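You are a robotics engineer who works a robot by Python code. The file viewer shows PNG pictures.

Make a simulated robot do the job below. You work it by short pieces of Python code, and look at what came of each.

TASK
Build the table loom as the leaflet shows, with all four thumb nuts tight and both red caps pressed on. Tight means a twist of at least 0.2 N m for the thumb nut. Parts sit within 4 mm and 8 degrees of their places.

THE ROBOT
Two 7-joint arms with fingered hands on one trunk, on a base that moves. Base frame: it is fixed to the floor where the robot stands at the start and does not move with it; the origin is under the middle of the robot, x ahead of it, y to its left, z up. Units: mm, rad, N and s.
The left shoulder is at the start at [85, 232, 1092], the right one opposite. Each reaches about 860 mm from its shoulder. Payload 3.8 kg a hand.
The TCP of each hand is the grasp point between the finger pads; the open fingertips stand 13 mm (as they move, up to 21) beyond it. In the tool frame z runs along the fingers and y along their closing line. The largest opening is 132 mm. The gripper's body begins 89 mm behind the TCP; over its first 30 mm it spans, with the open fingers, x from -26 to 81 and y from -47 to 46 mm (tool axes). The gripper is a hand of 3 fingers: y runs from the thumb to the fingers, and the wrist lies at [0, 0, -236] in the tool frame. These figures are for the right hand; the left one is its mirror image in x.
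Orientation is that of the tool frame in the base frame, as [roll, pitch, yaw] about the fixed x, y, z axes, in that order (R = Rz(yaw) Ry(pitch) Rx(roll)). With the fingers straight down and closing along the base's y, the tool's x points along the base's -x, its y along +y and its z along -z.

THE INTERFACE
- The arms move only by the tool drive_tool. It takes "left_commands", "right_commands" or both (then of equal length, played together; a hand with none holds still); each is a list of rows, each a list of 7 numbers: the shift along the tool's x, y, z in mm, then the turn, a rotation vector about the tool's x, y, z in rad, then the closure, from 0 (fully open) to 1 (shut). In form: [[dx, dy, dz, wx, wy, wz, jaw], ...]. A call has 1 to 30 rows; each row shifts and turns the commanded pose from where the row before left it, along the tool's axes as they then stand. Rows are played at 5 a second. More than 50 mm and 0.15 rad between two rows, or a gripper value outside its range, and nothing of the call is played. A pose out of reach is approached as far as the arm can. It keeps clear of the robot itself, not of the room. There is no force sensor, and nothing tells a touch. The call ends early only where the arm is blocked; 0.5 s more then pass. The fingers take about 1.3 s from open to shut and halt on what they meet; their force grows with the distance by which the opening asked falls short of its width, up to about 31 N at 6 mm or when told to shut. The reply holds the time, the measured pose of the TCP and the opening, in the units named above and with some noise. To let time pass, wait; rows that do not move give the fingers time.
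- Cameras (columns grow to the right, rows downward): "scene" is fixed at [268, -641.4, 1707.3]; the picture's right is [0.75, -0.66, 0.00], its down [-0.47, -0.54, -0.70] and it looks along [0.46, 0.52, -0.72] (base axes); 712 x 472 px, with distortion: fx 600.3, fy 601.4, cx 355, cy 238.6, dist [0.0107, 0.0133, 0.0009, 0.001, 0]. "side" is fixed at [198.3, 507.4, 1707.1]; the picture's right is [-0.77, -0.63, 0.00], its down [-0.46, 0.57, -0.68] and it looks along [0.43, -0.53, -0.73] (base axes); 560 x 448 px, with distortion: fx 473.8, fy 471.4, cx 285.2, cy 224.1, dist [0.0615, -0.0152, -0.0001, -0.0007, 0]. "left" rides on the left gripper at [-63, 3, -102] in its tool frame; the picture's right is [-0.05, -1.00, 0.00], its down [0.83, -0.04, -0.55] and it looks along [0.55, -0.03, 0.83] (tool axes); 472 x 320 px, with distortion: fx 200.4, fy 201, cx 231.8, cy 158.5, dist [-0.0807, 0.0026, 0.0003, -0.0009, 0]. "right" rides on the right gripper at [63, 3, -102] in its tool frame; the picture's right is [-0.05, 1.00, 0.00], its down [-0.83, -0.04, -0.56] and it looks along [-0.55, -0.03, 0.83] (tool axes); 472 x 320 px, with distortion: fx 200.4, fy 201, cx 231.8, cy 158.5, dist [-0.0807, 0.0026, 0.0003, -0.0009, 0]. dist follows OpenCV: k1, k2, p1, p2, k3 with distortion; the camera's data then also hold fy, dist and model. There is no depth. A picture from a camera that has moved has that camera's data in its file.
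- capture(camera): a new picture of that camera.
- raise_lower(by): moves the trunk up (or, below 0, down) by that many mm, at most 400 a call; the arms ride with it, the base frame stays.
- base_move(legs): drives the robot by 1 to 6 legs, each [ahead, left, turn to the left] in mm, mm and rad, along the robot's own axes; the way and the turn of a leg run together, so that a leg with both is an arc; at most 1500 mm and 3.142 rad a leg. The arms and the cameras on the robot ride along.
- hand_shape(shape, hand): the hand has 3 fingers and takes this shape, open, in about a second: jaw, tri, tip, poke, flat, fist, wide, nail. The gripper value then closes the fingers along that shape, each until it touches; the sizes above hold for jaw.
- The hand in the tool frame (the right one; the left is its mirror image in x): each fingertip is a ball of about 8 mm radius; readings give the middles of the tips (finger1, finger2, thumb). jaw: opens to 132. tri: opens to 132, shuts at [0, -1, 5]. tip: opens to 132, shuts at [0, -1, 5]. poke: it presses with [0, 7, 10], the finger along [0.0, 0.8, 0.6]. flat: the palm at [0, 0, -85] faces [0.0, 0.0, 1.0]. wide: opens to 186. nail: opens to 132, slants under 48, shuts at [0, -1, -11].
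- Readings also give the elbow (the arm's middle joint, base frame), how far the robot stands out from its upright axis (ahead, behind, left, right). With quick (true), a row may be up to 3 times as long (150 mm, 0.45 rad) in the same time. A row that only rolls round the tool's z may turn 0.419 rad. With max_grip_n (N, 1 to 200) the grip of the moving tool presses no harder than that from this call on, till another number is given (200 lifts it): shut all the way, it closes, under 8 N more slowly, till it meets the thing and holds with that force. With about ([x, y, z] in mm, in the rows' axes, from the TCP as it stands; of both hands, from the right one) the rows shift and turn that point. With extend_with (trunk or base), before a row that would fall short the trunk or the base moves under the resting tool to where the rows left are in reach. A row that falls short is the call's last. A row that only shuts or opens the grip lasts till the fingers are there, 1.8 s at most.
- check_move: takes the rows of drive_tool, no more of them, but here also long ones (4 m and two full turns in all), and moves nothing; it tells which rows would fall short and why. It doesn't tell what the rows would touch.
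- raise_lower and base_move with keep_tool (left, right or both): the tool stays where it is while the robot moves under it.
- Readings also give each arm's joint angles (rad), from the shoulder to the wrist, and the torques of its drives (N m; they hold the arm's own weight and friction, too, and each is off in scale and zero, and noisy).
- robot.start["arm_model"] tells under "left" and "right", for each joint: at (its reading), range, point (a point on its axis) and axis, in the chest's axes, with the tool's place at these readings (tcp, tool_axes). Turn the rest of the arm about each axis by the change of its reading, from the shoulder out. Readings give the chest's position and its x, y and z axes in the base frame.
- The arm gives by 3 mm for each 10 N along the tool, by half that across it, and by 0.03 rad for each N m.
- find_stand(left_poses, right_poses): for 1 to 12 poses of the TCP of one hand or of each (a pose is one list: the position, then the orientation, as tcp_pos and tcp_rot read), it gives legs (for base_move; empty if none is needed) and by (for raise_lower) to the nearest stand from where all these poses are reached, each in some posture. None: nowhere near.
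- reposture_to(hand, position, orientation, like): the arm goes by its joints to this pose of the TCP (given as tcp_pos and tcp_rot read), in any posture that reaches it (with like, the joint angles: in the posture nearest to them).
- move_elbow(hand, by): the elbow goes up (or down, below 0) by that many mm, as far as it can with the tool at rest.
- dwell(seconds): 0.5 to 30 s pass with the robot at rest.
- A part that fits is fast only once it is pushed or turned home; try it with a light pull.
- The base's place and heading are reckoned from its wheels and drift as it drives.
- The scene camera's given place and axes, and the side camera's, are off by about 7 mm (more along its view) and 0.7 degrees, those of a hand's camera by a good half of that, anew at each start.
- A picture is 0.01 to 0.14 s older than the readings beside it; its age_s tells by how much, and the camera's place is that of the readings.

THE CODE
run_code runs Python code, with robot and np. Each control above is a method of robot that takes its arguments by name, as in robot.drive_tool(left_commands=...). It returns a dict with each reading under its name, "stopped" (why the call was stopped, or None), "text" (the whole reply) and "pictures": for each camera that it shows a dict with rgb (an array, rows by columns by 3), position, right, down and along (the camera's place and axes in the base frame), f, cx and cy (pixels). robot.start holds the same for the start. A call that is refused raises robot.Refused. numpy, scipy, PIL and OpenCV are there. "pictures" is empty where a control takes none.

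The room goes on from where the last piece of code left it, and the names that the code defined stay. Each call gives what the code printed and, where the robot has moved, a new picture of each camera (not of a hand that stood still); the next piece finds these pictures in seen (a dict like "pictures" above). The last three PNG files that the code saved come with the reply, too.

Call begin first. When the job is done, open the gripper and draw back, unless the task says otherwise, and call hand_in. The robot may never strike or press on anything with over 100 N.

Request:
begin()

```text
The code runs in /workdir/runs/start0.
clock: 0.0
left_tcp_pos: [330.3, 169.8, 1176.3]
left_tcp_rot: [-3.139, 0.001, -3.139]
left_gripper_width: 131.9
left_shape: jaw
left_fingertips: [[-12.0, 73.6, 5.1], [11.8, 73.8, 5.1], [0.0, -75.1, 3.7]]
left_joint angles: [2.574, 1.302, -1.086, 1.909, -0.756, 2.011, -0.127]
left_joint torques: [9.62, -0.3, 3.08, -3.01, -0.05, -0.05, -0.07]
left_elbow: [276.5, 427.7, 1265.7]
right_tcp_pos: [346.8, -134.1, 1060.1]
right_tcp_rot: [3.141, 0.0, 3.14]
right_gripper_width: 132.0
right_shape: jaw
right_fingertips: [[12.3, 73.9, 5.5], [-12.2, 73.8, 4.5], [0.1, -75.4, 4.2]]
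right_joint angles: [2.157, 1.162, -0.864, 2.145, 2.149, -1.894, 0.059]
right_joint torques: [12.54, 0.72, 4.36, -2.89, -0.05, -0.27, -0.12]
right_elbow: [337.2, -411.3, 1186.1]
trunk travel left (down, up): [-375.0, 107.0]
robot x, y, heading: [-0.2, 2.3, 0.004]
stands out: [420.0, 280.0, 497.0, 483.0]
chest position: [40.8, 0.6, 1073.8]
chest axes: [[0.8929, 0.0, -0.4503], [0.0, 1.0, 0.0], [0.4503, 0.0, 0.8929]]
at 0 s; pictures: scene, right, left, side
```

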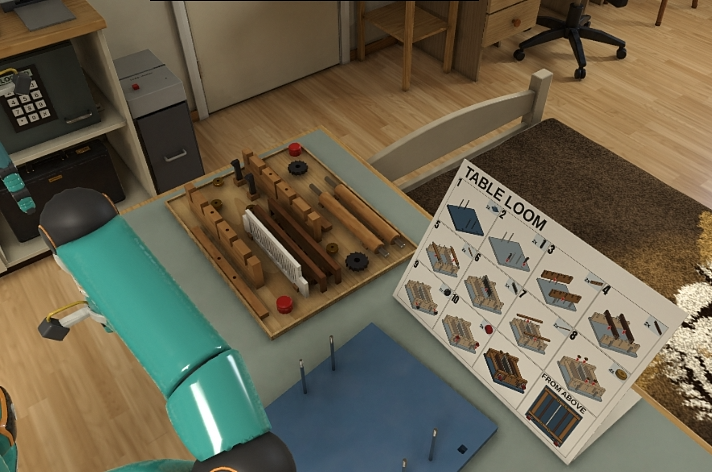

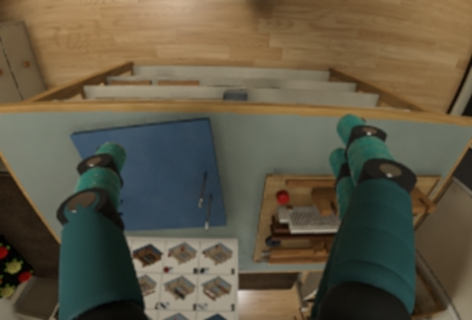

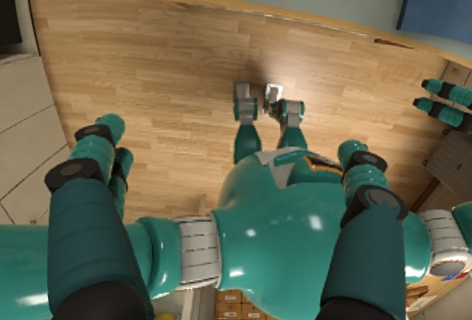

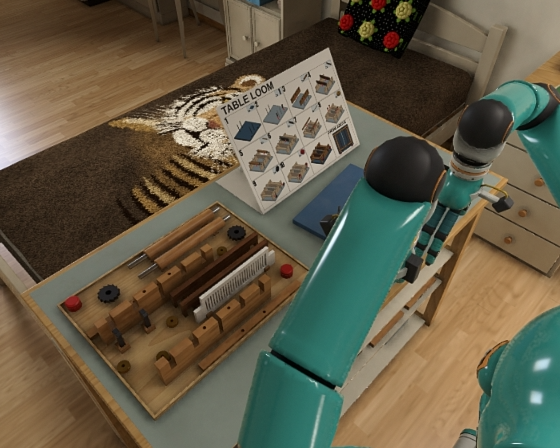

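```python
import numpy as np, cv2, json, time
from PIL import Image
from scipy.spatial.transform import Rotation as Rot
print(robot.start.keys())
for k,v in robot.start['pictures'].items():
    print(k,{a:(b if a!='rgb' else b.shape) for a,b in v.items()})
print(robot.start['arm_model'])
print([m for m in dir(robot) if not m.startswith('_')])
def crop(img,x0,y0,x1,y1,s,name):
    c=img[y0:y1,x0:x1]
    c=cv2.resize(c,None,fx=s,fy=s,interpolation=cv2.INTER_CUBIC)
    Image.fromarray(c).save(name)
P=robot.start['pictures']
crop(P['scene']['rgb'],385,150,695,470,4,'a.png')
crop(P['scene']['rgb'],160,120,430,350,5,'b.png')
crop(P['side']['rgb'],50,190,320,425,5,'c.png')
```

```text
dict_keys(['stopped', 'text', 'clock', 'left_tcp_pos', 'left_tcp_rot', 'left_gripper_width', 'left_shape', 'left_fingertips', 'left_joint angles', 'left_joint torques', 'left_elbow', 'right_tcp_pos', 'right_tcp_rot', 'right_gripper_width', 'right_shape', 'right_fingertips', 'right_joint angles', 'right_joint torques', 'right_elbow', 'trunk travel left (down, up)', 'robot x, y, heading', 'stands out', 'chest position', 'chest axes', 'pictures', 'arm_model'])
scene {'position': array([ 268. , -641.4, 1707.3]), 'right': array([ 0.7527, -0.6584,  0.    ]), 'down': array([-0.4723, -0.5399, -0.6967]), 'along': array([ 0.4587,  0.5244, -0.7173]), 'f': 600.3, 'cx': 355.0, 'cy': 238.6, 'fy': 601.4, 'dist': array([0.0107, 0.0133, 0.0009, 0.001 , 0.    ]), 'model': 'radial', 'age_s': 0.084, 'rgb': (472, 712, 3)}
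right {'position': array([ 283.9, -130.5, 1161.1]), 'right': array([ 5.440e-02,  9.986e-01, -1.000e-04]), 'down': array([ 0.8298, -0.0452,  0.5562]), 'along': array([ 0.5553, -0.0302, -0.831 ]), 'f': 200.4, 'cx': 231.8, 'cy': 158.5, 'fy': 201.0, 'dist': array([-0.0807,  0.0026,  0.0003, -0.0009,  0.    ]), 'model': 'radial', 'age_s': 0.025, 'rgb': (320, 472, 3)}
left {'position': array([ 392. ,  175.5, 1275.8]), 'right': array([ 5.370e-02, -9.986e-01,  4.000e-04]), 'down': array([-0.8319, -0.0445,  0.5532]), 'along': array([-0.5524, -0.03  , -0.833 ]), 'f': 200.4, 'cx': 231.8, 'cy': 158.5, 'fy': 201.0, 'dist': array([-0.0807,  0.0026,  0.0003, -0.0009,  0.    ]), 'model': 'radial', 'age_s': 0.013, 'rgb': (320, 472, 3)}
side {'position': array([ 198.3,  507.4, 1707.1]), 'right': array([-0.7747, -0.6324,  0.    ]), 'down': array([-0.4626,  0.5667, -0.6817]), 'along': array([ 0.4311, -0.5281, -0.7316]), 'f': 473.8, 'cx': 285.2, 'cy': 224.1, 'fy': 471.4, 'dist': array([ 0.0615, -0.0152, -0.0001, -0.0007,  0.    ]), 'model': 'radial', 'age_s': 0.091, 'rgb': (448, 560, 3)}
{'left': {'at': [2.57349, 1.30289, -1.08542, 1.91026, -0.7559, 2.00992, -0.12671], 'range': [[-1.15192, 2.96706], [-0.40143, 2.56563], [-2.56563, 2.56563], [0.03491, 2.51327], [-2.86234, 2.86234], [-2.00713, 2.00713], [-3.00197, 3.00197]], 'point': [[20.0, 173.9, 0.0], [31.0, 231.8, 35.9], [59.0, 296.7, 101.9], [124.5, 427.1, 276.6], [124.2, 353.4, 343.7], [106.2, 171.8, 431.2], [131.0, 171.7, 382.1]], 'axis': [[0.0, -0.9553, -0.2955], [-0.843, -0.159, 0.5139], [-0.2894, -0.6714, -0.6823], [0.9572, -0.1971, -0.212], [0.089, 0.8972, -0.4326], [0.8855, 0.1277, 0.4468], [-0.4507, 0.0012, 0.8927]], 'slides': [False, False, False, False, False, False, False], 'tcp': [212.7, 171.5, 220.3], 'tool_axes': [[-0.8927,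 -0.0013, -0.4507], [-0.0006, 1.0, -0.0017], [0.4507, -0.0012, -0.8927]]}, 'right': {'at': [2.15723, 1.16221, -0.86429, 2.14431, 2.14937, -1.89333, 0.05899], 'range': [[-1.15192, 2.96706], [-0.40143, 2.56563], [-2.56563, 2.56563], [0.03491, 2.51327], [-2.86234, 2.86234], [-2.00713, 2.00713], [-3.00197, 3.00197]], 'point': [[20.0, -173.9, 0.0], [37.0, -233.6, 30.3], [89.4, -293.4, 85.2], [215.3, -411.6, 233.5], [212.5, -325.2, 283.1], [173.7, -133.6, 335.6], [198.5, -133.6, 286.5]], 'axis': [[0.0, -0.9553, 0.2955], [0.5534, -0.2461, -0.7957], [0.542, -0.619, 0.5684], [-0.8315, -0.2969, 0.4695], [-0.1917, 0.9466, 0.2591], [0.8912, 0.0573, 0.45], [0.4507, 0.0008, -0.8927]], 'slides': [False, False, False, False, False, False, False], 'tcp': [280.2, -133.4, 124.6], 'tool_axes': [[-0.8927, 0.0017, -0.4507], [0.0012, 1.0, 0.0015], [0.4507, 0.0008, -0.8927]]}}
['Refused', 'start']
at 0 s; pictures: a.png, b.png, c.png
```

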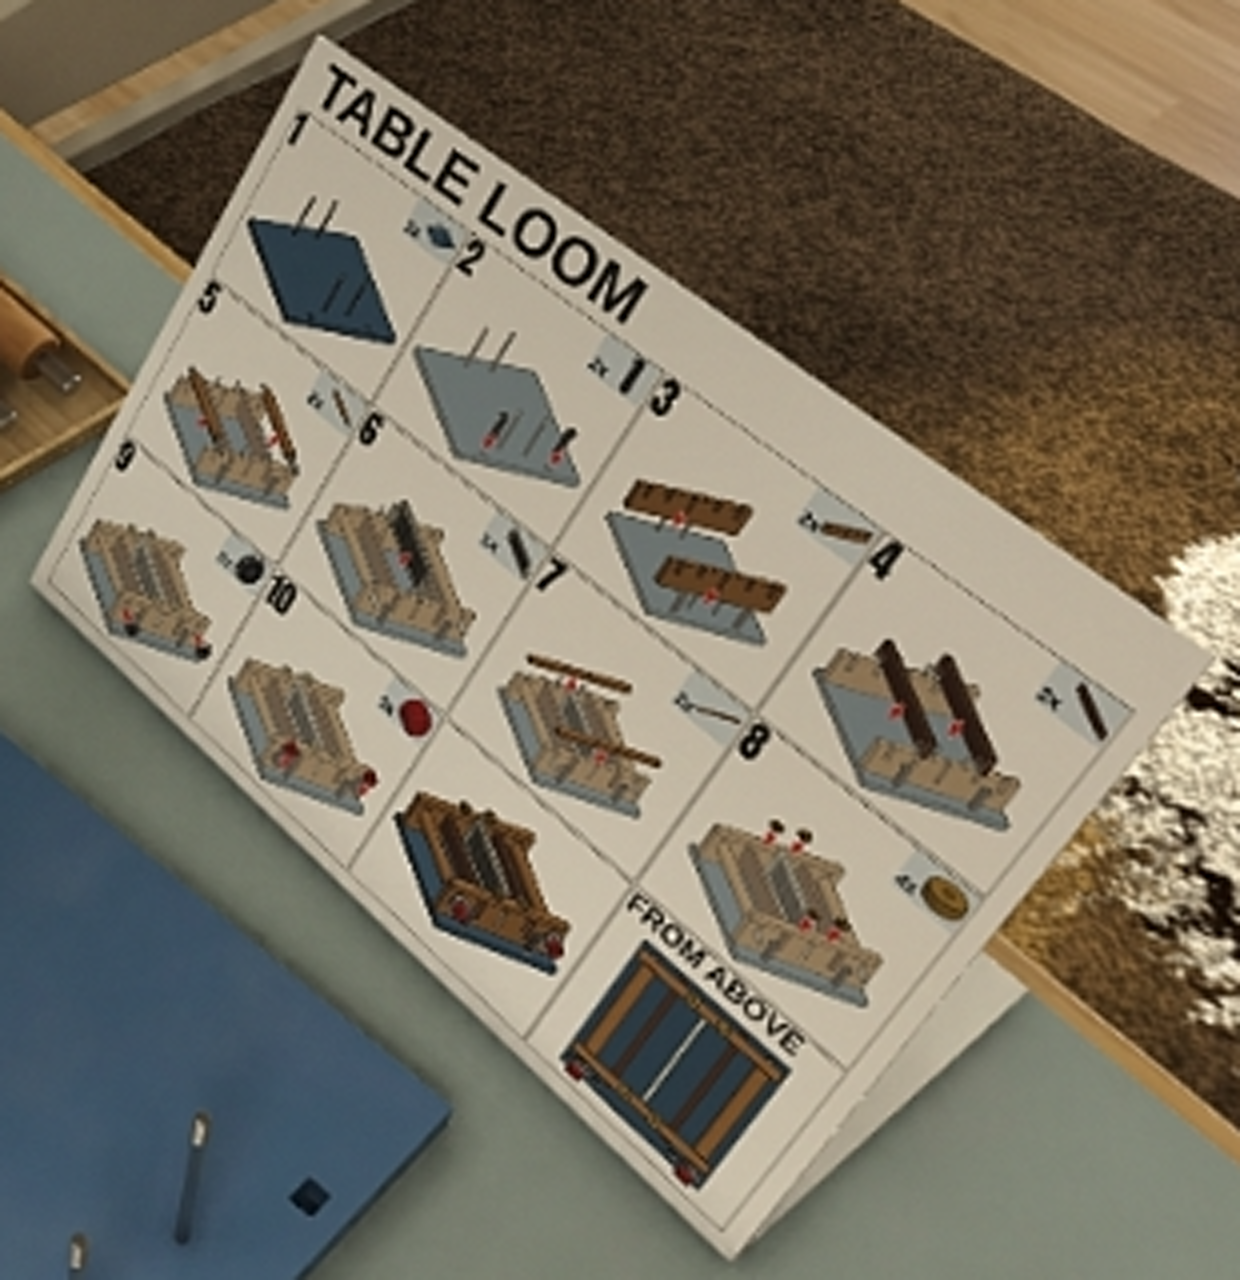

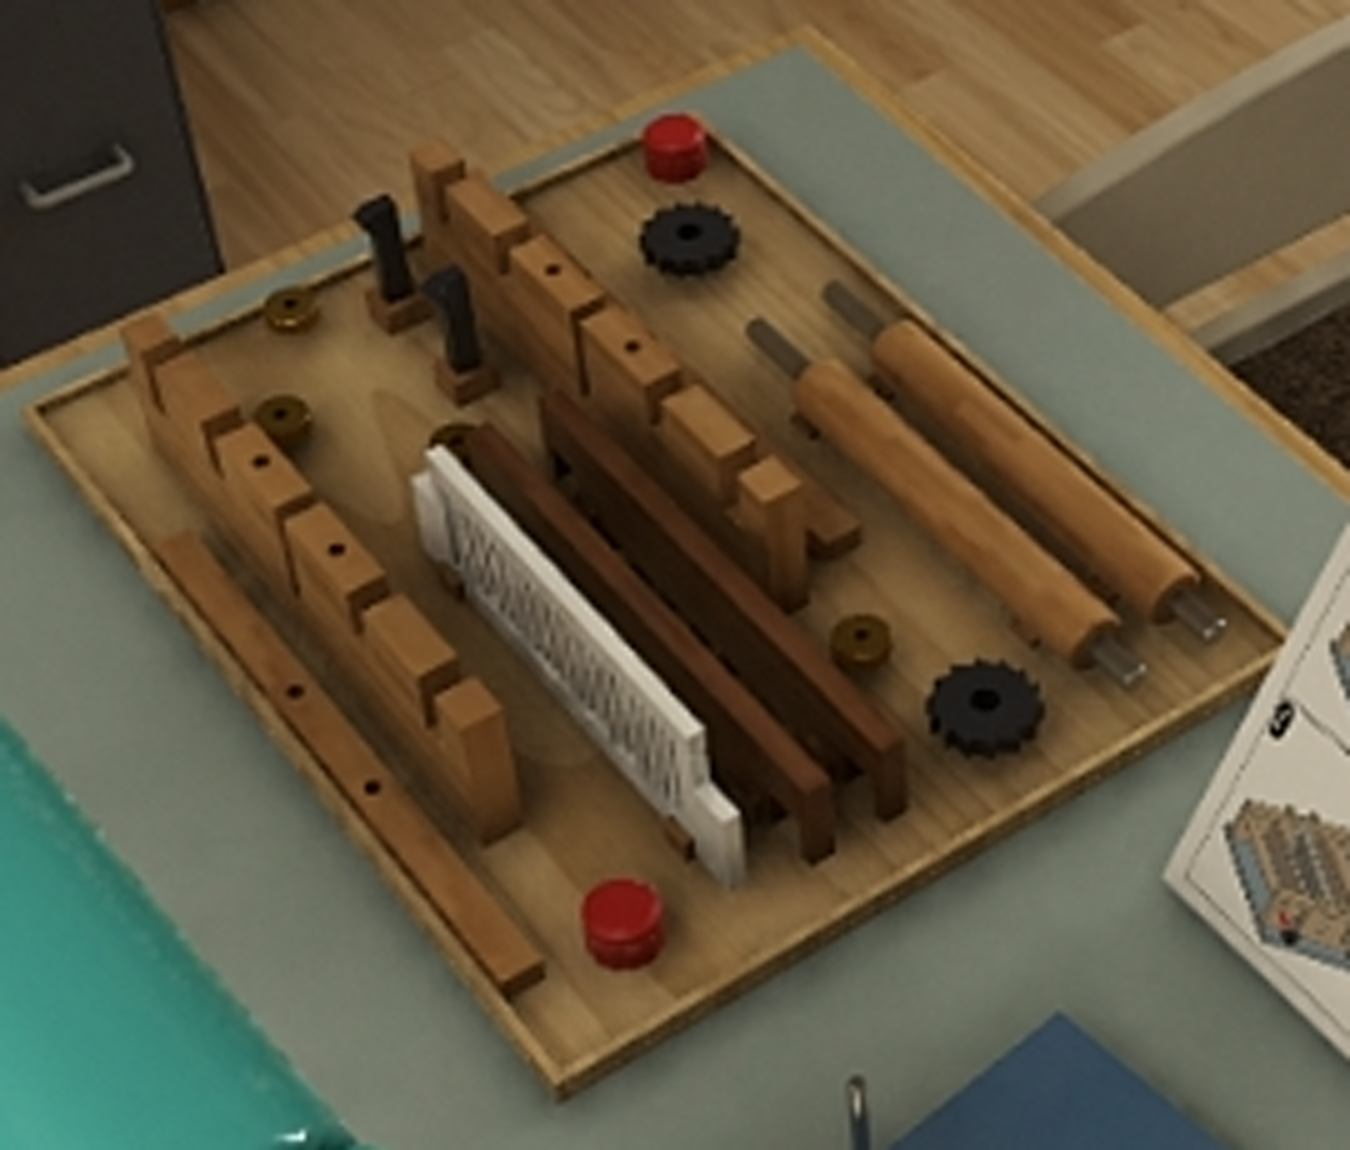

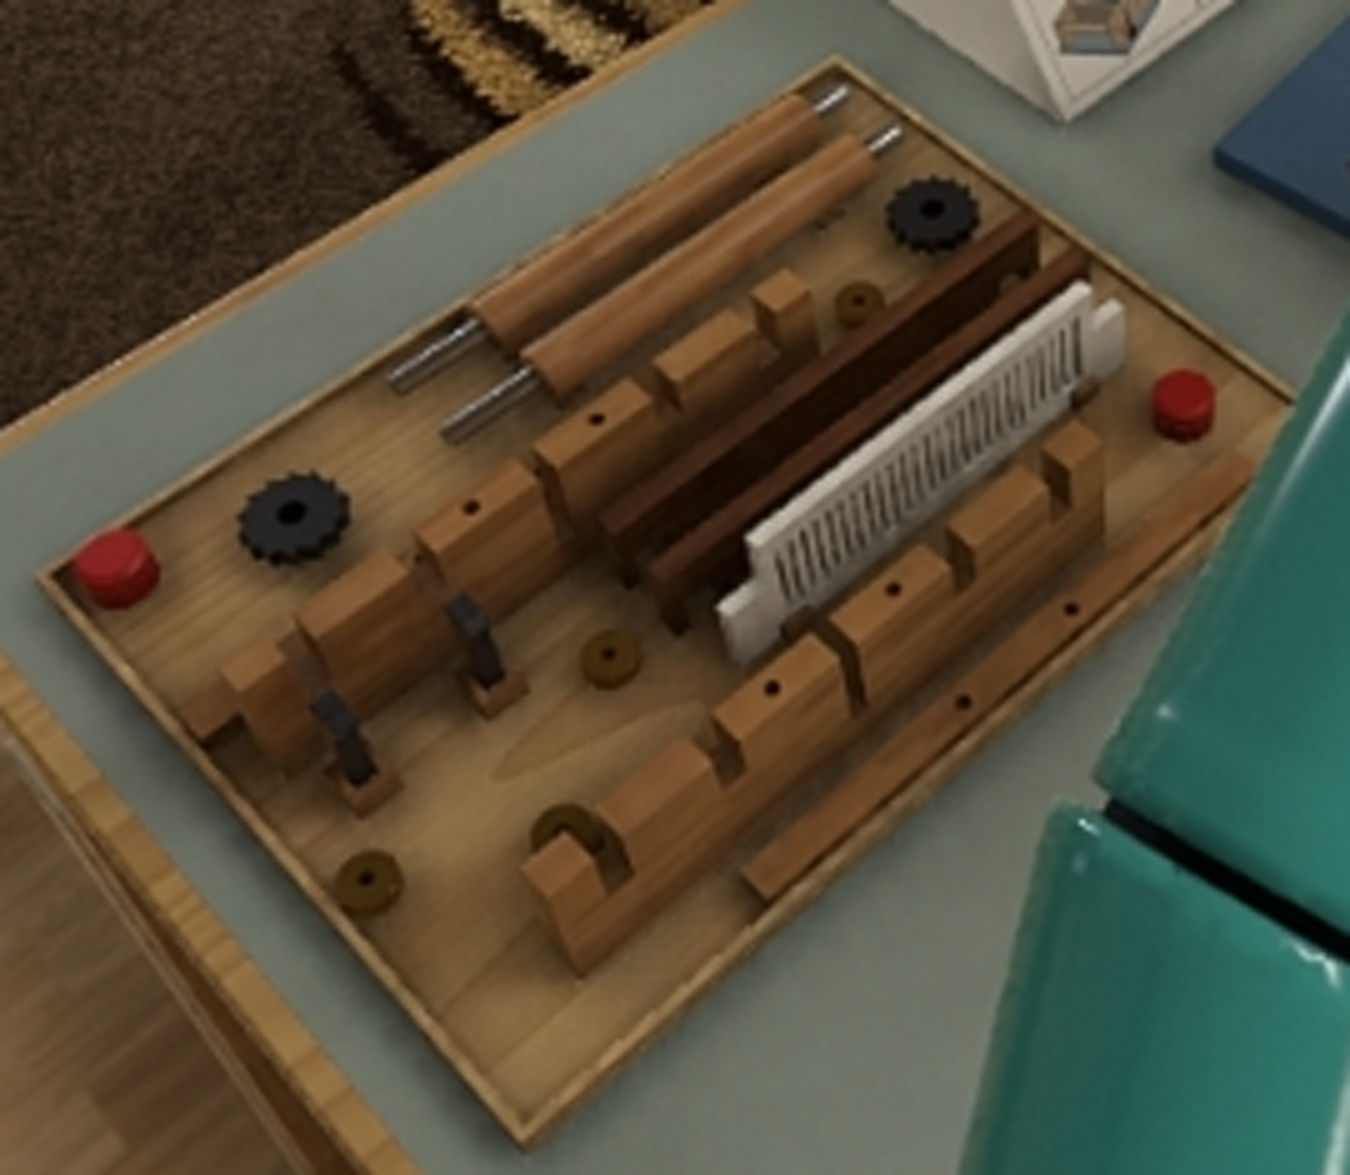

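```python
def camK(c): return np.array([[c['f'],0,c['cx']],[0,c['fy'],c['cy']],[0,0,1.]])
def camR(c):
    M=np.array([c['right'],c['down'],c['along']],float)
    U,S,Vt=np.linalg.svd(M); return U@Vt
def proj(c,X):
    X=np.atleast_2d(np.array(X,float)); Y=(X-c['position'])@camR(c).T
    uv,_=cv2.projectPoints(Y.reshape(-1,1,3),np.zeros(3),np.zeros(3),camK(c),np.array(c['dist'],float))
    return uv.reshape(-1,2)
def rays(c,uv):
    uv=np.atleast_2d(np.array(uv,float))
    n=cv2.undistortPointsIter(uv.reshape(-1,1,2),camK(c),np.array(c['dist'],float),None,None,(3,50,1e-9)).reshape(-1,2)
    d=np.c_[n,np.ones(len(n))]@camR(c)
    return d/np.linalg.norm(d,axis=1,keepdims=True)
def onz(c,uv,z):
    d=rays(c,uv); t=(z-c['position'][2])/d[:,2]
    return c['position']+d*t[:,None]
def tri(obs):
    A=np.zeros((3,3));b=np.zeros(3)
    for c,uv in obs:
        d=rays(c,uv)[0];M=np.eye(3)-np.outer(d,d);A+=M;b+=M@c['position']
    X=np.linalg.solve(A,b)
    return X,[np.round(proj(c,X)[0]-np.array(uv),1).tolist() for c,uv in obs]
def uc(u,v,x0,y0,s): return (x0+(u+.5)/s-.5,y0+(v+.5)/s-.5)
np.set_printoptions(precision=2,suppress=True,linewidth=150)
P0=P
sc=lambda u,v:(P0['scene'],uc(u,v,160,120,5))
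sd=lambda u,v:(P0['side'],uc(u,v,50,190,5))
for n,a,b in [('trayA',(28,408),(525,1138)),('trayC',(1292,640),(835,58)),('cap1',(673,132),(115,555)),('cap2',(622,905),(1185,392)),
 ('w1',(688,232),(292,512)),('w2',(984,699),(932,208)),('n1',(289,303),(366,878)),('n4',(860,635),(858,300)),
 ('s1h1',(261,462),(772,688)),('s1h2',(336,549),(893,589)),('s2h1',(553,270),(471,507)),('s2h2',(632,346),(597,419)),
 ('b1h1',(295,691),(963,702)),('b1h2',(372,787),(1071,609)),('basecorner',(1058,1012),(1215,150)),('leafBL',(1166,878),(1065,122))]:
    print(n,*tri([sc(*a),sd(*b)]))
print(tri([(P0['scene'],(465,159)),(P0['side'],(216,104))]))
print(tri([(P0['scene'],(687.5,314)),(P0['side'],(328,48))]))
print(tri([(P0['scene'],(568,464.5)),(P0['side'],(360,145))]))
```

```text
trayA [606.92 392.48 798.5 ] [[0.5, -0.5], [0.6, 0.5]]
trayC [924.03 -88.99 809.14] [[0.3, -0.4], [0.2, 0.3]]
cap1 [933.4  341.42 819.92] [[0.6, -0.9], [0.8, 0.9]]
cap2 [629.42 -25.88 818.7 ] [[-0.0, 0.0], [-0.0, -0.0]]
w1 [894.78 278.81 816.94] [[0.7, -1.0], [0.9, 0.9]]
w2 [801.72 -36.34 818.14] [[0.3, -0.4], [0.3, 0.3]]
n1 [730.3  366.55 809.25] [[0.8, -1.0], [1.1, 1.0]]
n4 [790.84  27.87 812.52] [[0.5, -0.6], [0.4, 0.5]]
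s1h1 [637.87 223.88 866.27] [[0.7, -0.8], [0.7, 0.7]]
s1h2 [632.77 160.04 867.07] [[0.6, -0.7], [0.6, 0.6]]
s2h1 [798.32 243.45 868.43] [[0.7, -1.0], [0.9, 0.9]]
s2h2 [792.98 179.14 869.22] [[0.6, -0.8], [0.7, 0.7]]
b1h1 [600.95 157.71 808.18] [[0.5, -0.5], [0.5, 0.4]]
b1h2 [595.84  93.71 808.46] [[0.4, -0.4], [0.4, 0.3]]
basecorner [ 723.23 -165.37  809.69] [[-0.3, 0.3], [-0.2, -0.2]]
leafBL [ 804.28 -139.37  797.97] [[0.0, -0.0], [0.0, 0.0]]
(array([ 947.77, -152.85, 1068.01]), [[1.2, -2.1], [1.0, 1.5]])
(array([ 919.1 , -565.33, 1061.7 ]), [[-0.8, 1.2], [-0.4, -0.6]])
(array([ 772.1 , -557.67,  798.73]), [[-1.7, 2.3], [-1.0, -1.0]])
at 0 s; pictures: none, as the robot has not moved
```

```python
print(onz(P0['right'],[(0,108),(236,105),(471,120)],795))
print(onz(P0['right'],[(72,132),(209,117),(226,224)],808))
print(onz(P0['scene'],[(120,212),(320,130),(712,452),(374,323),(497,428)],795))
print(onz(P0['side'],[(20,291),(135,447),(508,197)],795))
pi=np.pi
def fs(**k):
    r=robot.find_stand(**k); print(r['text'] if isinstance(r,dict) else r)
fs(right_poses=[[480,-200,830,pi,0,pi],[720,-480,830,pi,0,pi],[720,-180,830,pi,0,pi]])
fs(right_poses=[[930,340,820,pi,0,pi]])
fs(left_poses=[[930,340,820,pi,0,pi]])
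fs(right_poses=[[480,-200,830,pi,0,pi],[720,-480,830,pi,0,pi],[720,-180,830,pi,0,pi],[900,50,830,pi,0,pi],[800,200,830,pi,0,pi]])
```

```text
[[ 371.86 -631.4   795.  ]
 [ 408.78 -129.4   795.  ]
 [ 453.2   404.02  795.  ]]
[[ 436.71 -467.32  808.  ]
 [ 424.57 -180.85  808.  ]
 [ 734.07 -170.9   808.  ]]
[[ 514.14  429.64  795.  ]
 [1039.34  377.09  795.  ]
 [ 965.95 -691.24  795.  ]
 [ 733.94 -162.47  795.  ]
 [ 743.52 -446.67  795.  ]]
[[1072.3   394.94  795.  ]
 [ 596.18  448.14  795.  ]
 [ 326.44 -617.04  795.  ]]
legs: [[150.0, -75.0, 0.0]]
by: -100.0
legs: [[375.0, 750.0, 0.0]]
by: 0.0
legs: [[150.0, 225.0, 0.0], [0.0, 0.0, -1.047]]
by: 0.0
legs: [[150.0, 75.0, 0.0], [0.0, 0.0, 0.524]]
by: -200.0
at 0 s; pictures: scene, side
```

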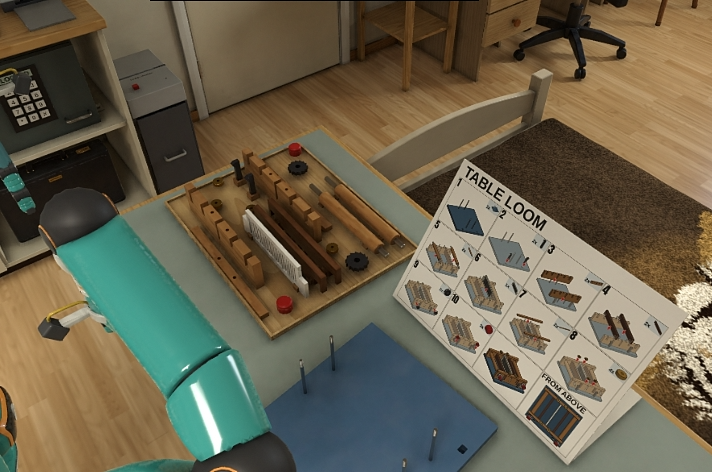

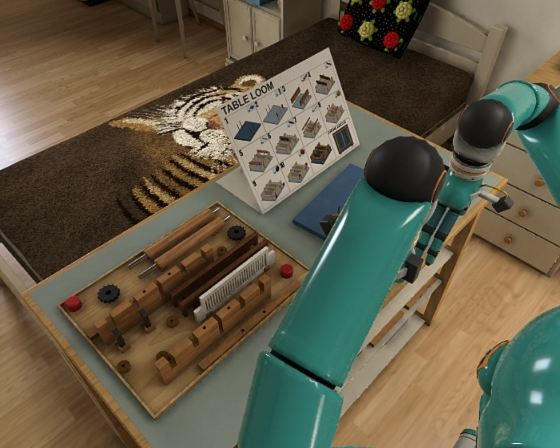

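```python
S={'last':robot.start,'jaw':{'left':0.,'right':0.},'cmd':{}}
def rpy2R(r): return Rot.from_euler('xyz',r).as_matrix()
def R2rpy(R): return Rot.from_matrix(R).as_euler('xyz')
def meas(h,r=None):
    r=r or S['last']; return np.array(r[h+'_tcp_pos'],float),rpy2R(r[h+'_tcp_rot'])
def upd(r):
    if 'right_tcp_pos' in r and 'left_tcp_pos' in r: S['last']=r
    else: S['last']={**S['last'],**r}
    return r
def sync(h=None):
    for k in ([h] if h else ['left','right']): S['cmd'][k]=meas(k)
sync()
def Rz(a): return Rot.from_euler('z',a).as_matrix()
def Ry(a): return Rot.from_euler('y',a).as_matrix()
def Rx(a): return Rot.from_euler('x',a).as_matrix()
RD=np.diag([-1.,1,-1])
def down(yaw_deg=0): return Rz(np.radians(yaw_deg))@RD
def mkrows(p0,R0,wps,jaw,step=40,astep=0.13):
    rows=[];p=p0.copy();R=R0.copy()
    for (p1,R1) in wps:
        p1=np.array(p1,float); R1=R if R1 is None else R1
        rv=Rot.from_matrix(R.T@R1).as_rotvec()
        ast=astep if np.hypot(rv[0],rv[1])>1e-6 else max(astep,min(0.4,astep*3))
        if ast>astep and np.linalg.norm(p1-p)>1e-6: ast=astep
        n=int(max(1,np.ceil(np.linalg.norm(p1-p)/step-1e-6),np.ceil(np.linalg.norm(rv)/ast-1e-6)))
        dp=(p1-p)/n; dr=rv/n; dR=Rot.from_rotvec(dr).as_matrix()
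        for i in range(n):
            rows.append([*(R.T@dp),*dr,jaw]); p=p+dp; R=R@dR
    return [[float(x) for x in r] for r in rows],p,R
def play(h,rows,**kw):
    r=None
    for i in range(0,len(rows),30):
        ch=rows[i:i+30]
        r=upd(robot.drive_tool(**{h+'_commands':ch},**kw))
        p,R=S['cmd'][h]
        for w in ch:
            p=p+R@np.array(w[:3]);R=R@Rot.from_rotvec(w[3:6]).as_matrix()
        S['cmd'][h]=(p,R); S['jaw'][h]=ch[-1][6]
        if r['stopped']:
            print('STOPPED',r['stopped']); sync(h); break
    return r
def err(h):
    p,R=meas(h);pc,Rc=S['cmd'][h]
    return p-pc,np.degrees(Rot.from_matrix(R@Rc.T).as_rotvec())
def st(h):
    r=S['last'];e=err(h)
    print(h,'pos',np.array(r[h+'_tcp_pos']),'err',e[0],e[1],'w',r[h+'_gripper_width'],'q',np.array(r[h+'_joint angles']),'t',r['clock'])
def path(h,wps,jaw=None,step=40,astep=0.13,quiet=False,**kw):
    jaw=S['jaw'][h] if jaw is None else jaw
    rows,_,_=mkrows(*S['cmd'][h],wps,jaw,step,astep)
    r=play(h,rows,**kw)
    if not quiet: st(h)
    return r
def go(h,p,R=None,**kw): return path(h,[(p,R)],**kw)
def chk(h,wps):
    rows,_,_=mkrows(*S['cmd'][h],wps,S['jaw'][h],step=1e4,astep=10)
    r=robot.check_move(**{h+'_commands':rows}); print(r['text']); return r
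chk('right',[([560,-330,1080],Ry(-0.5)@RD)])
chk('right',[([700,-330,1000],Ry(-0.5)@RD)])
r=go('right',[560,-330,1080],Ry(-0.5)@RD)
print(r['text'])
```

```text
every row is in reach
right fingertips at the last pose, as now bent (base frame): [[552.0, -255.0, 1069.0], [573.0, -255.0, 1081.0], [562.0, -404.0, 1076.0]]
every row is in reach
right fingertips at the last pose, as now bent (base frame): [[692.0, -255.0, 989.0], [714.0, -255.0, 1001.0], [702.0, -404.0, 996.0]]
right pos [ 561.6 -329.8 1078.9] err [ 1.6  0.2 -1.1] [-0.08  0.17  0.16] w 132.0 q [ 1.95  1.59 -0.93  1.83  1.58 -1.58 -0.84] t 2.2
clock: 2.2
left_tcp_pos: [330.3, 170.0, 1176.3]
left_tcp_rot: [-3.139, 0.001, -3.139]
left_gripper_width: 131.9
left_shape: jaw
left_fingertips: [[-12.0, 73.6, 5.1], [11.8, 73.8, 5.1], [0.0, -75.1, 3.7]]
left_joint angles: [2.569, 1.304, -1.086, 1.913, -0.757, 2.007, -0.127]
left_joint torques: [9.84, -1.11, 3.15, -2.85, -0.04, -0.03, -0.05]
left_elbow: [275.4, 427.6, 1266.4]
right_tcp_pos: [561.6, -329.8, 1078.9]
right_tcp_rot: [-3.14, 0.497, -3.138]
right_gripper_width: 132.0
right_shape: jaw
right_fingertips: [[12.3, 73.9, 5.5], [-12.2, 73.8, 4.5], [0.1, -75.4, 4.2]]
right_joint angles: [1.953, 1.595, -0.932, 1.829, 1.585, -1.583, -0.841]
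right_joint torques: [12.12, 2.18, 5.33, -1.51, -0.41, 0.06, -0.09]
right_elbow: [235.7, -510.4, 1167.5]
right joints allow a turn about the tool's z of: [3.84, -2.094]
trunk travel left (down, up): [-375.0, 107.0]
robot x, y, heading: [-0.2, 2.3, 0.004]
stands out: [585.0, 280.0, 498.0, 575.0]
chest position: [40.9, 0.3, 1075.6]
chest axes: [[0.8938, -0.0001, -0.4485], [0.0, 1.0, -0.0001], [0.4485, 0.0001, 0.8938]]
at 2 s; pictures: scene, right, side
```

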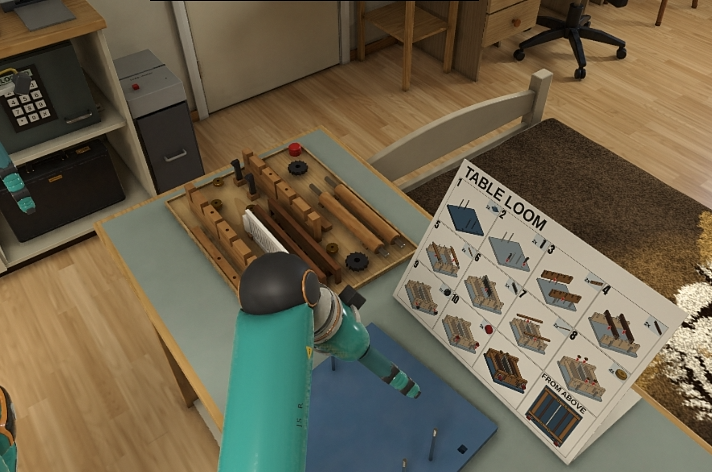

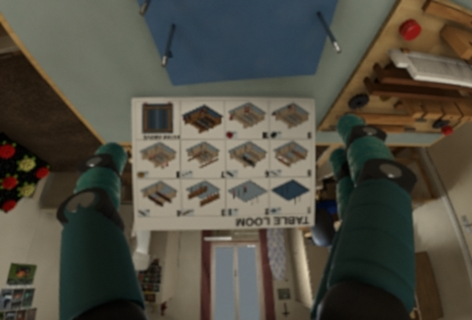

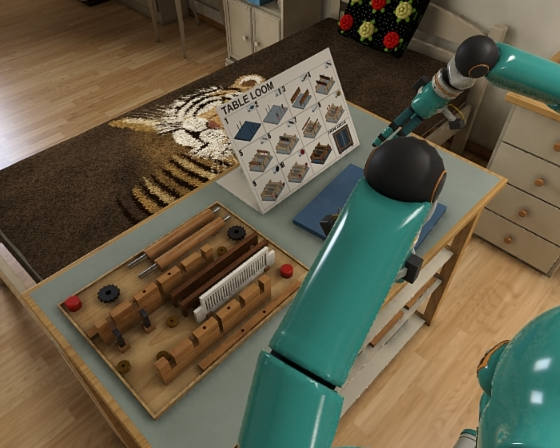

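```python
print('drawers',onz(P0['side'],[(463,240),(556,276)],0))
print('feet',onz(P0['left'],[(240,84),(272,84),(300,105)],30))
print('shelf',onz(P0['scene'],[(0,272),(152,200),(200,190)],0))
print('table corners',onz(seen['scene'],[(94,224)],795),onz(seen['side'],[(508,178)],795))
def avgcap(cam,n=6):
    cs=[robot.capture(camera=cam)['pictures'][cam] for i in range(n)]
    c=dict(cs[-1]); c['rgb']=np.mean([x['rgb'].astype(float) for x in cs],0).round().astype(np.uint8)
    for k in ['position','right','down','along']: c[k]=np.mean([x[k] for x in cs],0)
    return c
c=avgcap('scene',8)
src=np.float32([(465,158.5),(687.5,314),(568,464.5),(392.5,295.5)]);W,H=1680,1230
Hm=cv2.getPerspectiveTransform(src,np.float32([(0,0),(W,0),(W,H),(0,H)]))
im=cv2.warpPerspective(c['rgb'],Hm,(W,H),flags=cv2.INTER_LANCZOS4)
Image.fromarray(im).save('a.png')
print(robot.capture(camera='right').keys())
```

```text
drawers [[  485.86 -1177.64    -0.  ]
 [   83.44 -1235.1      0.  ]]
feet [[ 106.88  109.89   30.  ]
 [ 118.86  -83.96   30.  ]
 [   0.64 -285.48   30.  ]]
shelf [[ 243.77 1352.85    0.  ]
 [ 863.55 1342.86    0.  ]
 [1049.44 1265.02   -0.  ]]
table corners [[454.76 431.38 795.  ]] [[ 357.04 -693.62  795.  ]]
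dict_keys(['stopped', 'text', 'taken', 'pictures'])
at 2 s; pictures: a.png
```

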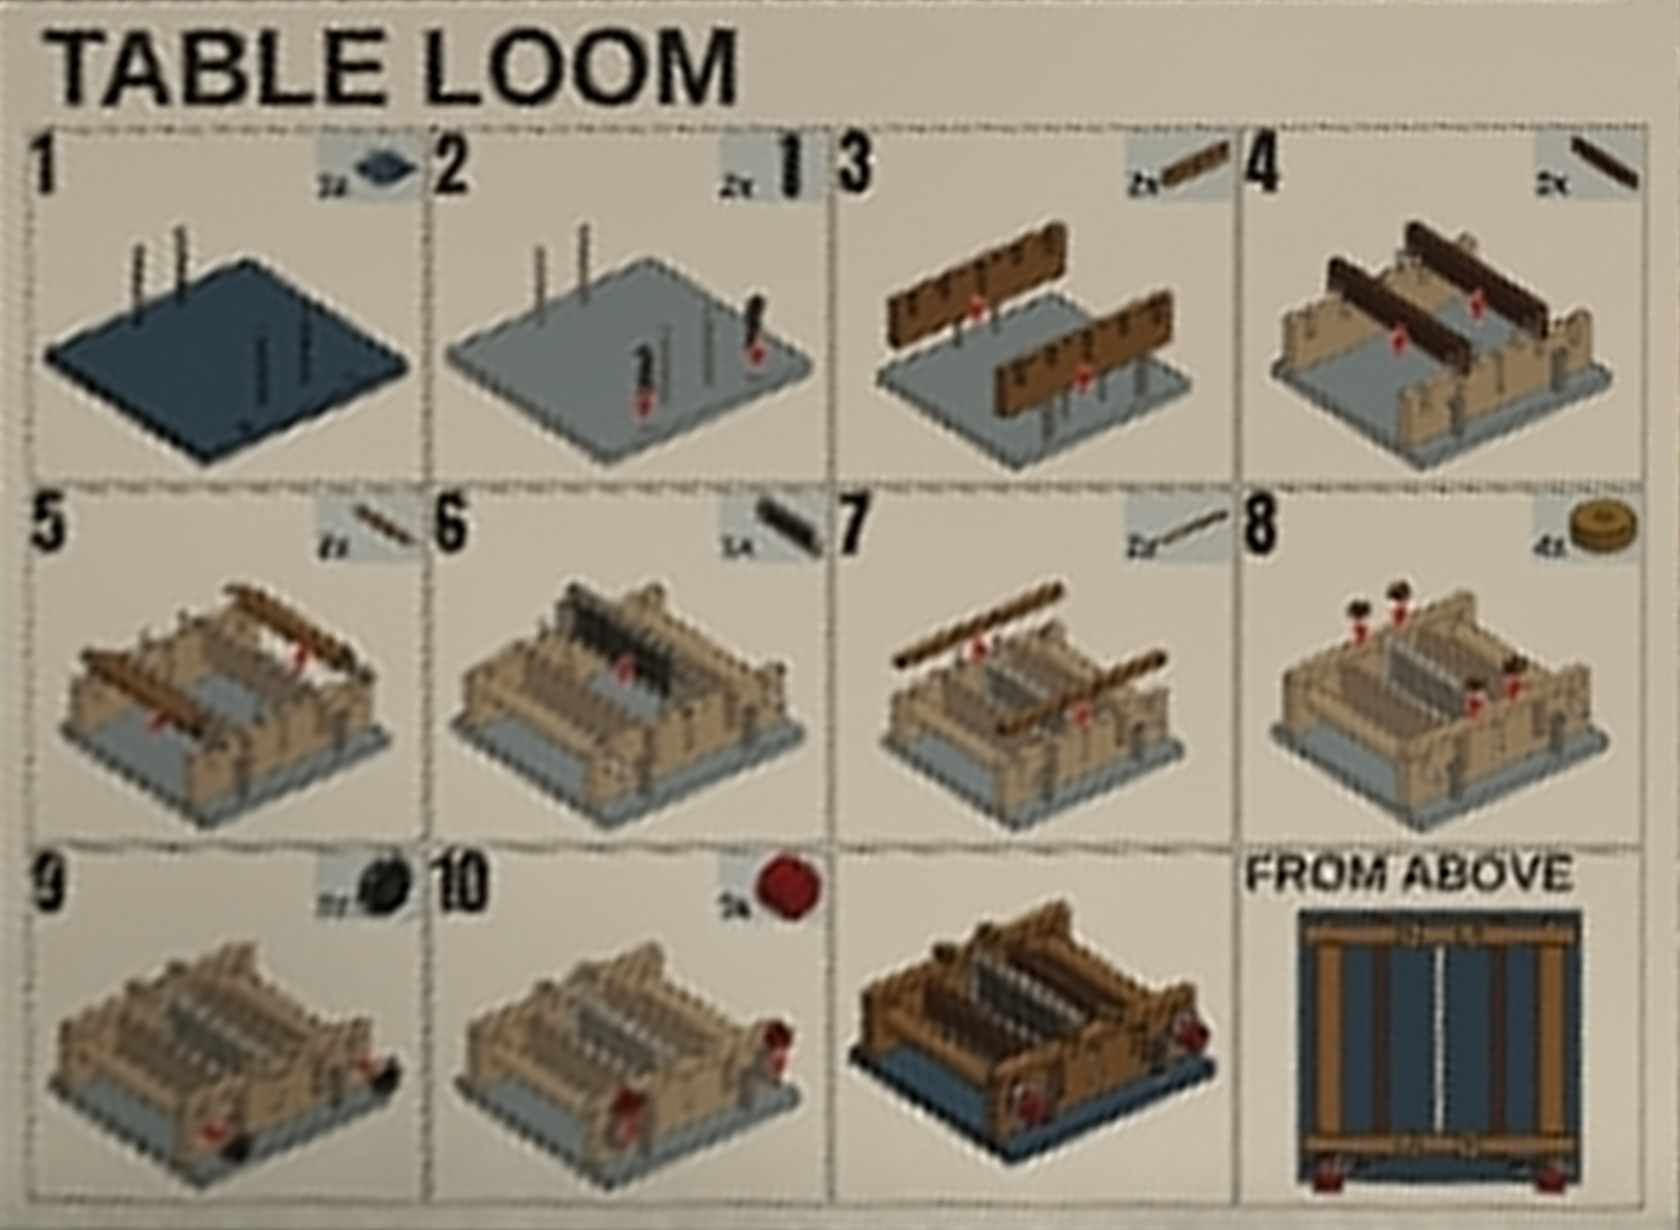

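```python
go('right',[340,-330,1100],RD)
chk('left',[([560,170,1080],Ry(-1.45)@RD)])
r=go('left',[560,170,1080],Ry(-1.45)@RD)
r=upd(robot.base_move(legs=[[110,-380,-0.08]])); sync(); print(r['text'])
```

```text
right pos [ 338.7 -330.4 1101.2] err [-1.3 -0.4  1.2] [ 0.15 -0.17 -0.03] w 132.0 q [ 2.2   1.82 -0.98  2.07  2.22 -2.01 -0.62] t 3.9
left hand would fall short: row 1 (row 1: joint 4, 5 at its end (1 is at the shoulder); short by 7.0 mm and 0.052 rad; another posture of the arm reaches the last pose; with extend_with the robot looks for a place from which the rows are in reach)
left fingertips at the last pose, as now bent (base frame): [[566.0, 246.0, 1090.0], [563.0, 246.0, 1066.0], [564.0, 97.0, 1078.0]]
left pos [ 550.9  171.  1083.9] err [-9.1  1.   3.9] [ 0.04  3.55 -0.17] w 131.9 q [ 1.42  1.08 -0.56  2.51 -2.86  1.75 -0.37] t 7.4
clock: 11.6
left_tcp_pos: [661.7, -270.3, 1082.8]
left_tcp_rot: [3.132, 1.384, 3.038]
left_gripper_width: 131.9
left_shape: jaw
left_fingertips: [[-12.0, 73.6, 5.1], [11.8, 73.8, 5.1], [0.0, -75.1, 3.7]]
left_joint angles: [1.424, 1.082, -0.565, 2.512, -2.857, 1.752, -0.367]
left_joint torques: [11.37, 5.84, 4.39, 0.23, -0.92, -0.35, -0.02]
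left_elbow: [456.9, 24.2, 1010.2]
right_tcp_pos: [404.5, -749.3, 1100.4]
right_tcp_rot: [3.138, 0.001, 3.05]
right_gripper_width: 132.0
right_shape: jaw
right_fingertips: [[12.3, 73.9, 5.5], [-12.2, 73.8, 4.5], [0.1, -75.4, 4.2]]
right_joint angles: [2.264, 1.822, -1.04, 2.07, 2.218, -2.009, -0.625]
right_joint torques: [7.54, -2.47, 3.84, -3.0, -0.06, -0.26, -0.12]
right_elbow: [216.8, -933.9, 1194.5]
trunk travel left (down, up): [-374.0, 107.0]
robot x, y, heading: [97.1, -392.1, -0.086]
stands out: [569.0, 280.0, 522.0, 599.0]
chest position: [138.1, -395.4, 1072.6]
chest axes: [[0.8886, -0.0807, -0.4515], [0.0906, 0.9959, 0.0003], [0.4497, -0.0412, 0.8923]]
at 12 s; pictures: scene, right, left, side
```

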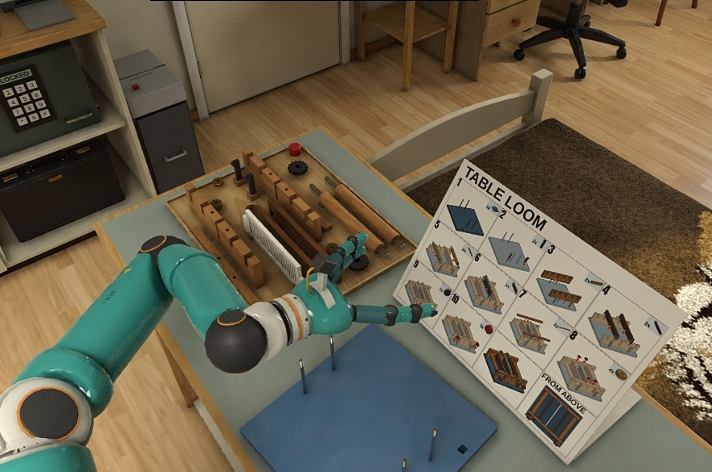

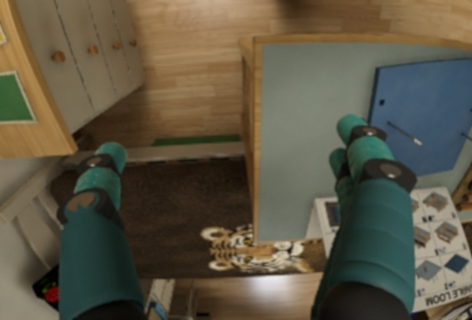

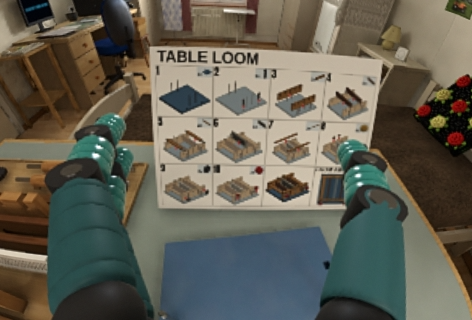

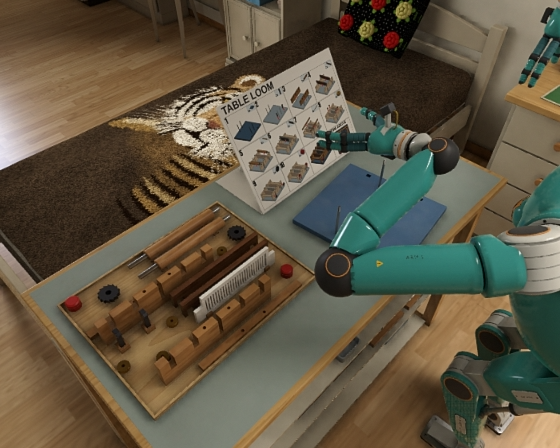

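```python
def play(h,rows,**kw):
    r=None
    for i in range(0,len(rows),30):
        ch=rows[i:i+30]
        r=upd(robot.drive_tool(**{h+'_commands':ch},**kw))
        p,R=S['cmd'][h]
        for w in ch:
            p=p+R@np.array(w[:3]);R=R@Rot.from_rotvec(w[3:6]).as_matrix()
        S['cmd'][h]=(p,R); S['jaw'][h]=ch[-1][6]
        odd=[l for l in r['text'].split('\n') if not l.startswith(('clock','left_','right_','trunk travel','robot x','stands out','chest ')) and 'joints allow' not in l]
        if odd: print('NOTE',odd)
        S['bad']=False
        if r['stopped'] or any('short' in l for l in odd):
            print('STOPPED',r['stopped']); sync(h); S['bad']=True; break
    return r
LB=np.array([804,-139,797.]);LU=np.array([772-804,-558+139,0.]);LV=np.array([145,-11,268.])
LN=np.cross(LU,LV);LN/=np.linalg.norm(LN);print(LN)
def leaf(a,b): return LB+a*LU+(1-b)*LV
def rect(c,a0,a1,b0,b1,W=1300):
    H=int(W*(b1-b0)*305/((a1-a0)*420))
    A,B=np.meshgrid(np.linspace(a0,a1,W),np.linspace(b0,b1,H))
    X=LB+A.reshape(-1,1)*LU+(1-B.reshape(-1,1))*LV
    uv=proj(c,X).reshape(H,W,2).astype(np.float32)
    return cv2.remap(c['rgb'],uv[...,0],uv[...,1],cv2.INTER_LANCZOS4)
RL=Rz(-0.076)@Ry(-1.4)@RD
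go('left',leaf(.4,.28)+LN*55,RL)
c=avgcap('left',4)
crop(c['rgb'],100,40,380,280,5,'a.png')
```

```text
[-0.88  0.07  0.48]
left pos [ 847.4 -309.9 1017.9] err [0.   0.94 1.71] [ 0.12 -0.01 -0.07] w 131.9 q [ 2.67  0.77 -2.55  1.8  -2.86  0.98  0.96] t 13.8
at 14 s; pictures: scene, left, side, a.png
```

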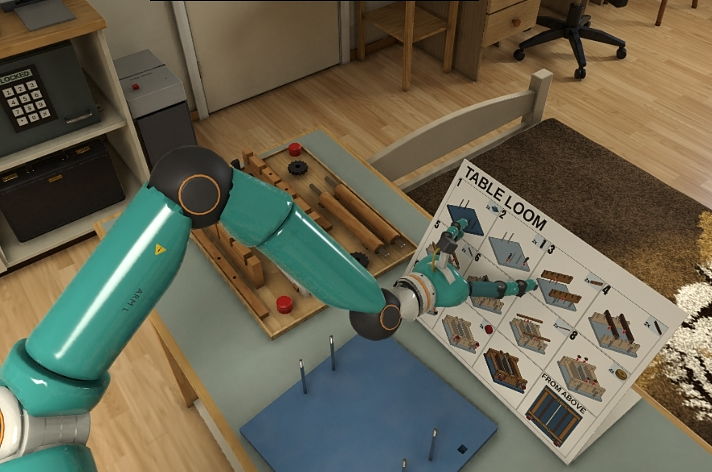

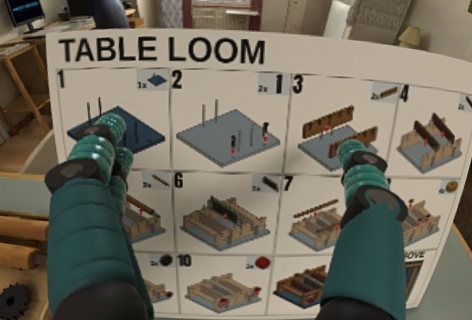

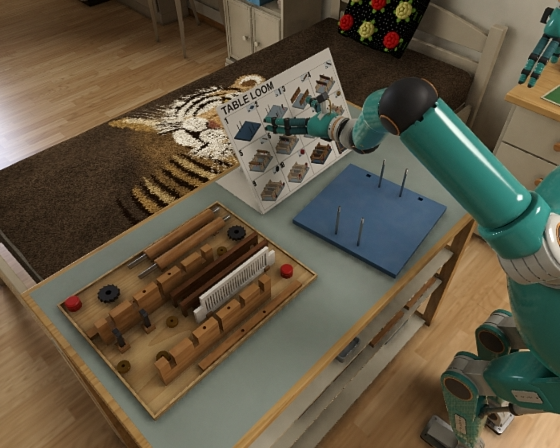

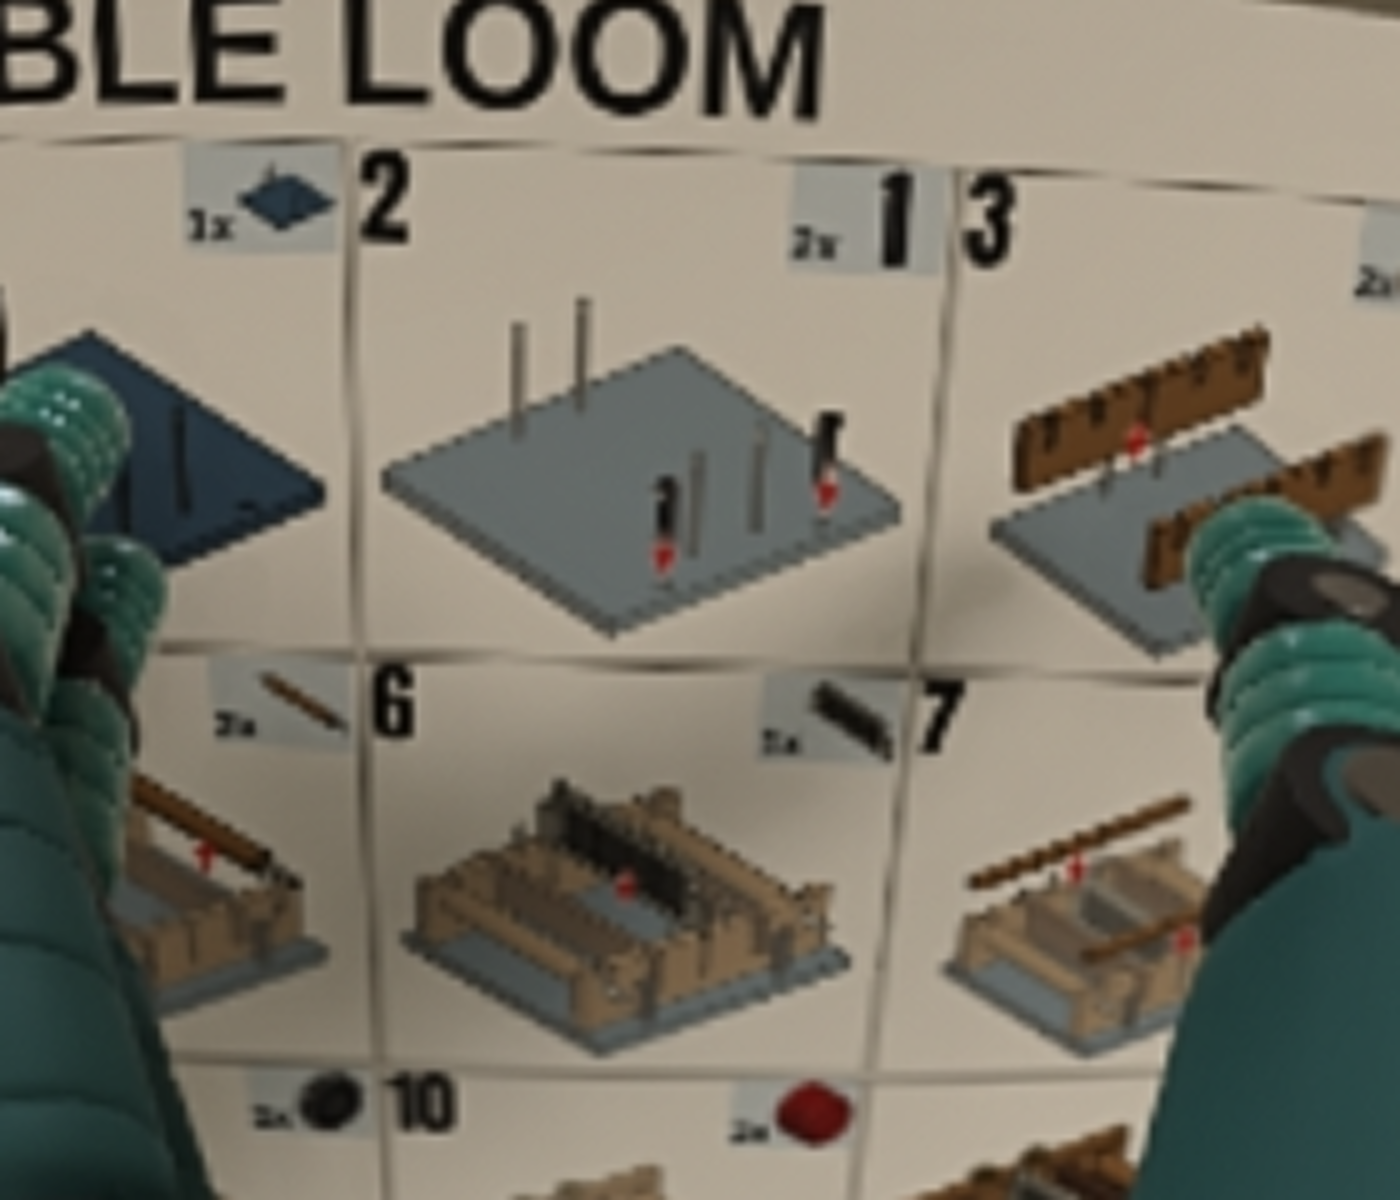

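```python
def cap(cam): return robot.capture(camera=cam)['pictures'][cam]
def fuse(cs,a0,a1,b0,b1,W=1200):
    ims=[rect(c,a0,a1,b0,b1,W).astype(np.float32) for c in cs]
    g0=cv2.GaussianBlur(ims[0].mean(2),(0,0),5);acc=ims[0].copy();n=1
    for im in ims[1:]:
        w=np.eye(3,dtype=np.float32)
        try:
            _,w=cv2.findTransformECC(g0,cv2.GaussianBlur(im.mean(2),(0,0),5),w,cv2.MOTION_HOMOGRAPHY,(3,60,1e-6),None,5)
            acc+=cv2.warpPerspective(im,w,im.shape[1::-1],flags=cv2.INTER_LINEAR+cv2.WARP_INVERSE_MAP,borderMode=cv2.BORDER_REPLICATE);n+=1
        except Exception as e: pass
    o=acc/n; o=o+1.2*(o-cv2.GaussianBlur(o,(0,0),7))
    return np.clip(255*(np.clip(o,0,255)/200)**0.75,0,255).astype(np.uint8)
rng=np.random.default_rng(0)
def shots(a,b,R,d=35,n=8):
    cs=[]
    for i in range(n):
        go('left',leaf(a+rng.uniform(-.01,.01),b+rng.uniform(-.012,.012))+LN*d,R,quiet=True); cs.append(cap('left'))
    return cs
cs2=shots(.4,.27,RL)
Image.fromarray(fuse(cs2,.26,.52,.1,.4)).save('a.png')
cs4=shots(.84,.33,RL)
Image.fromarray(fuse(cs4,.73,.99,.1,.66,900)).save('b.png')
st('left')
```

```text
NOTE ['left hand out of reach, approached as far as the arm can: row 1 (row 1: joint 3, 5 at its end (1 is at the shoulder); short by 4.0 mm and 0.0 rad)']
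STOPPED None
left pos [ 843.8 -497.9  994.7] err [-0.06 -0.3   0.73] [-0.12 -0.16 -0.17] w 131.9 q [ 2.44  0.4  -2.16  1.36 -2.59  1.1   0.64] t 25.1
at 25 s; pictures: scene, left, side, a.png, b.png
```

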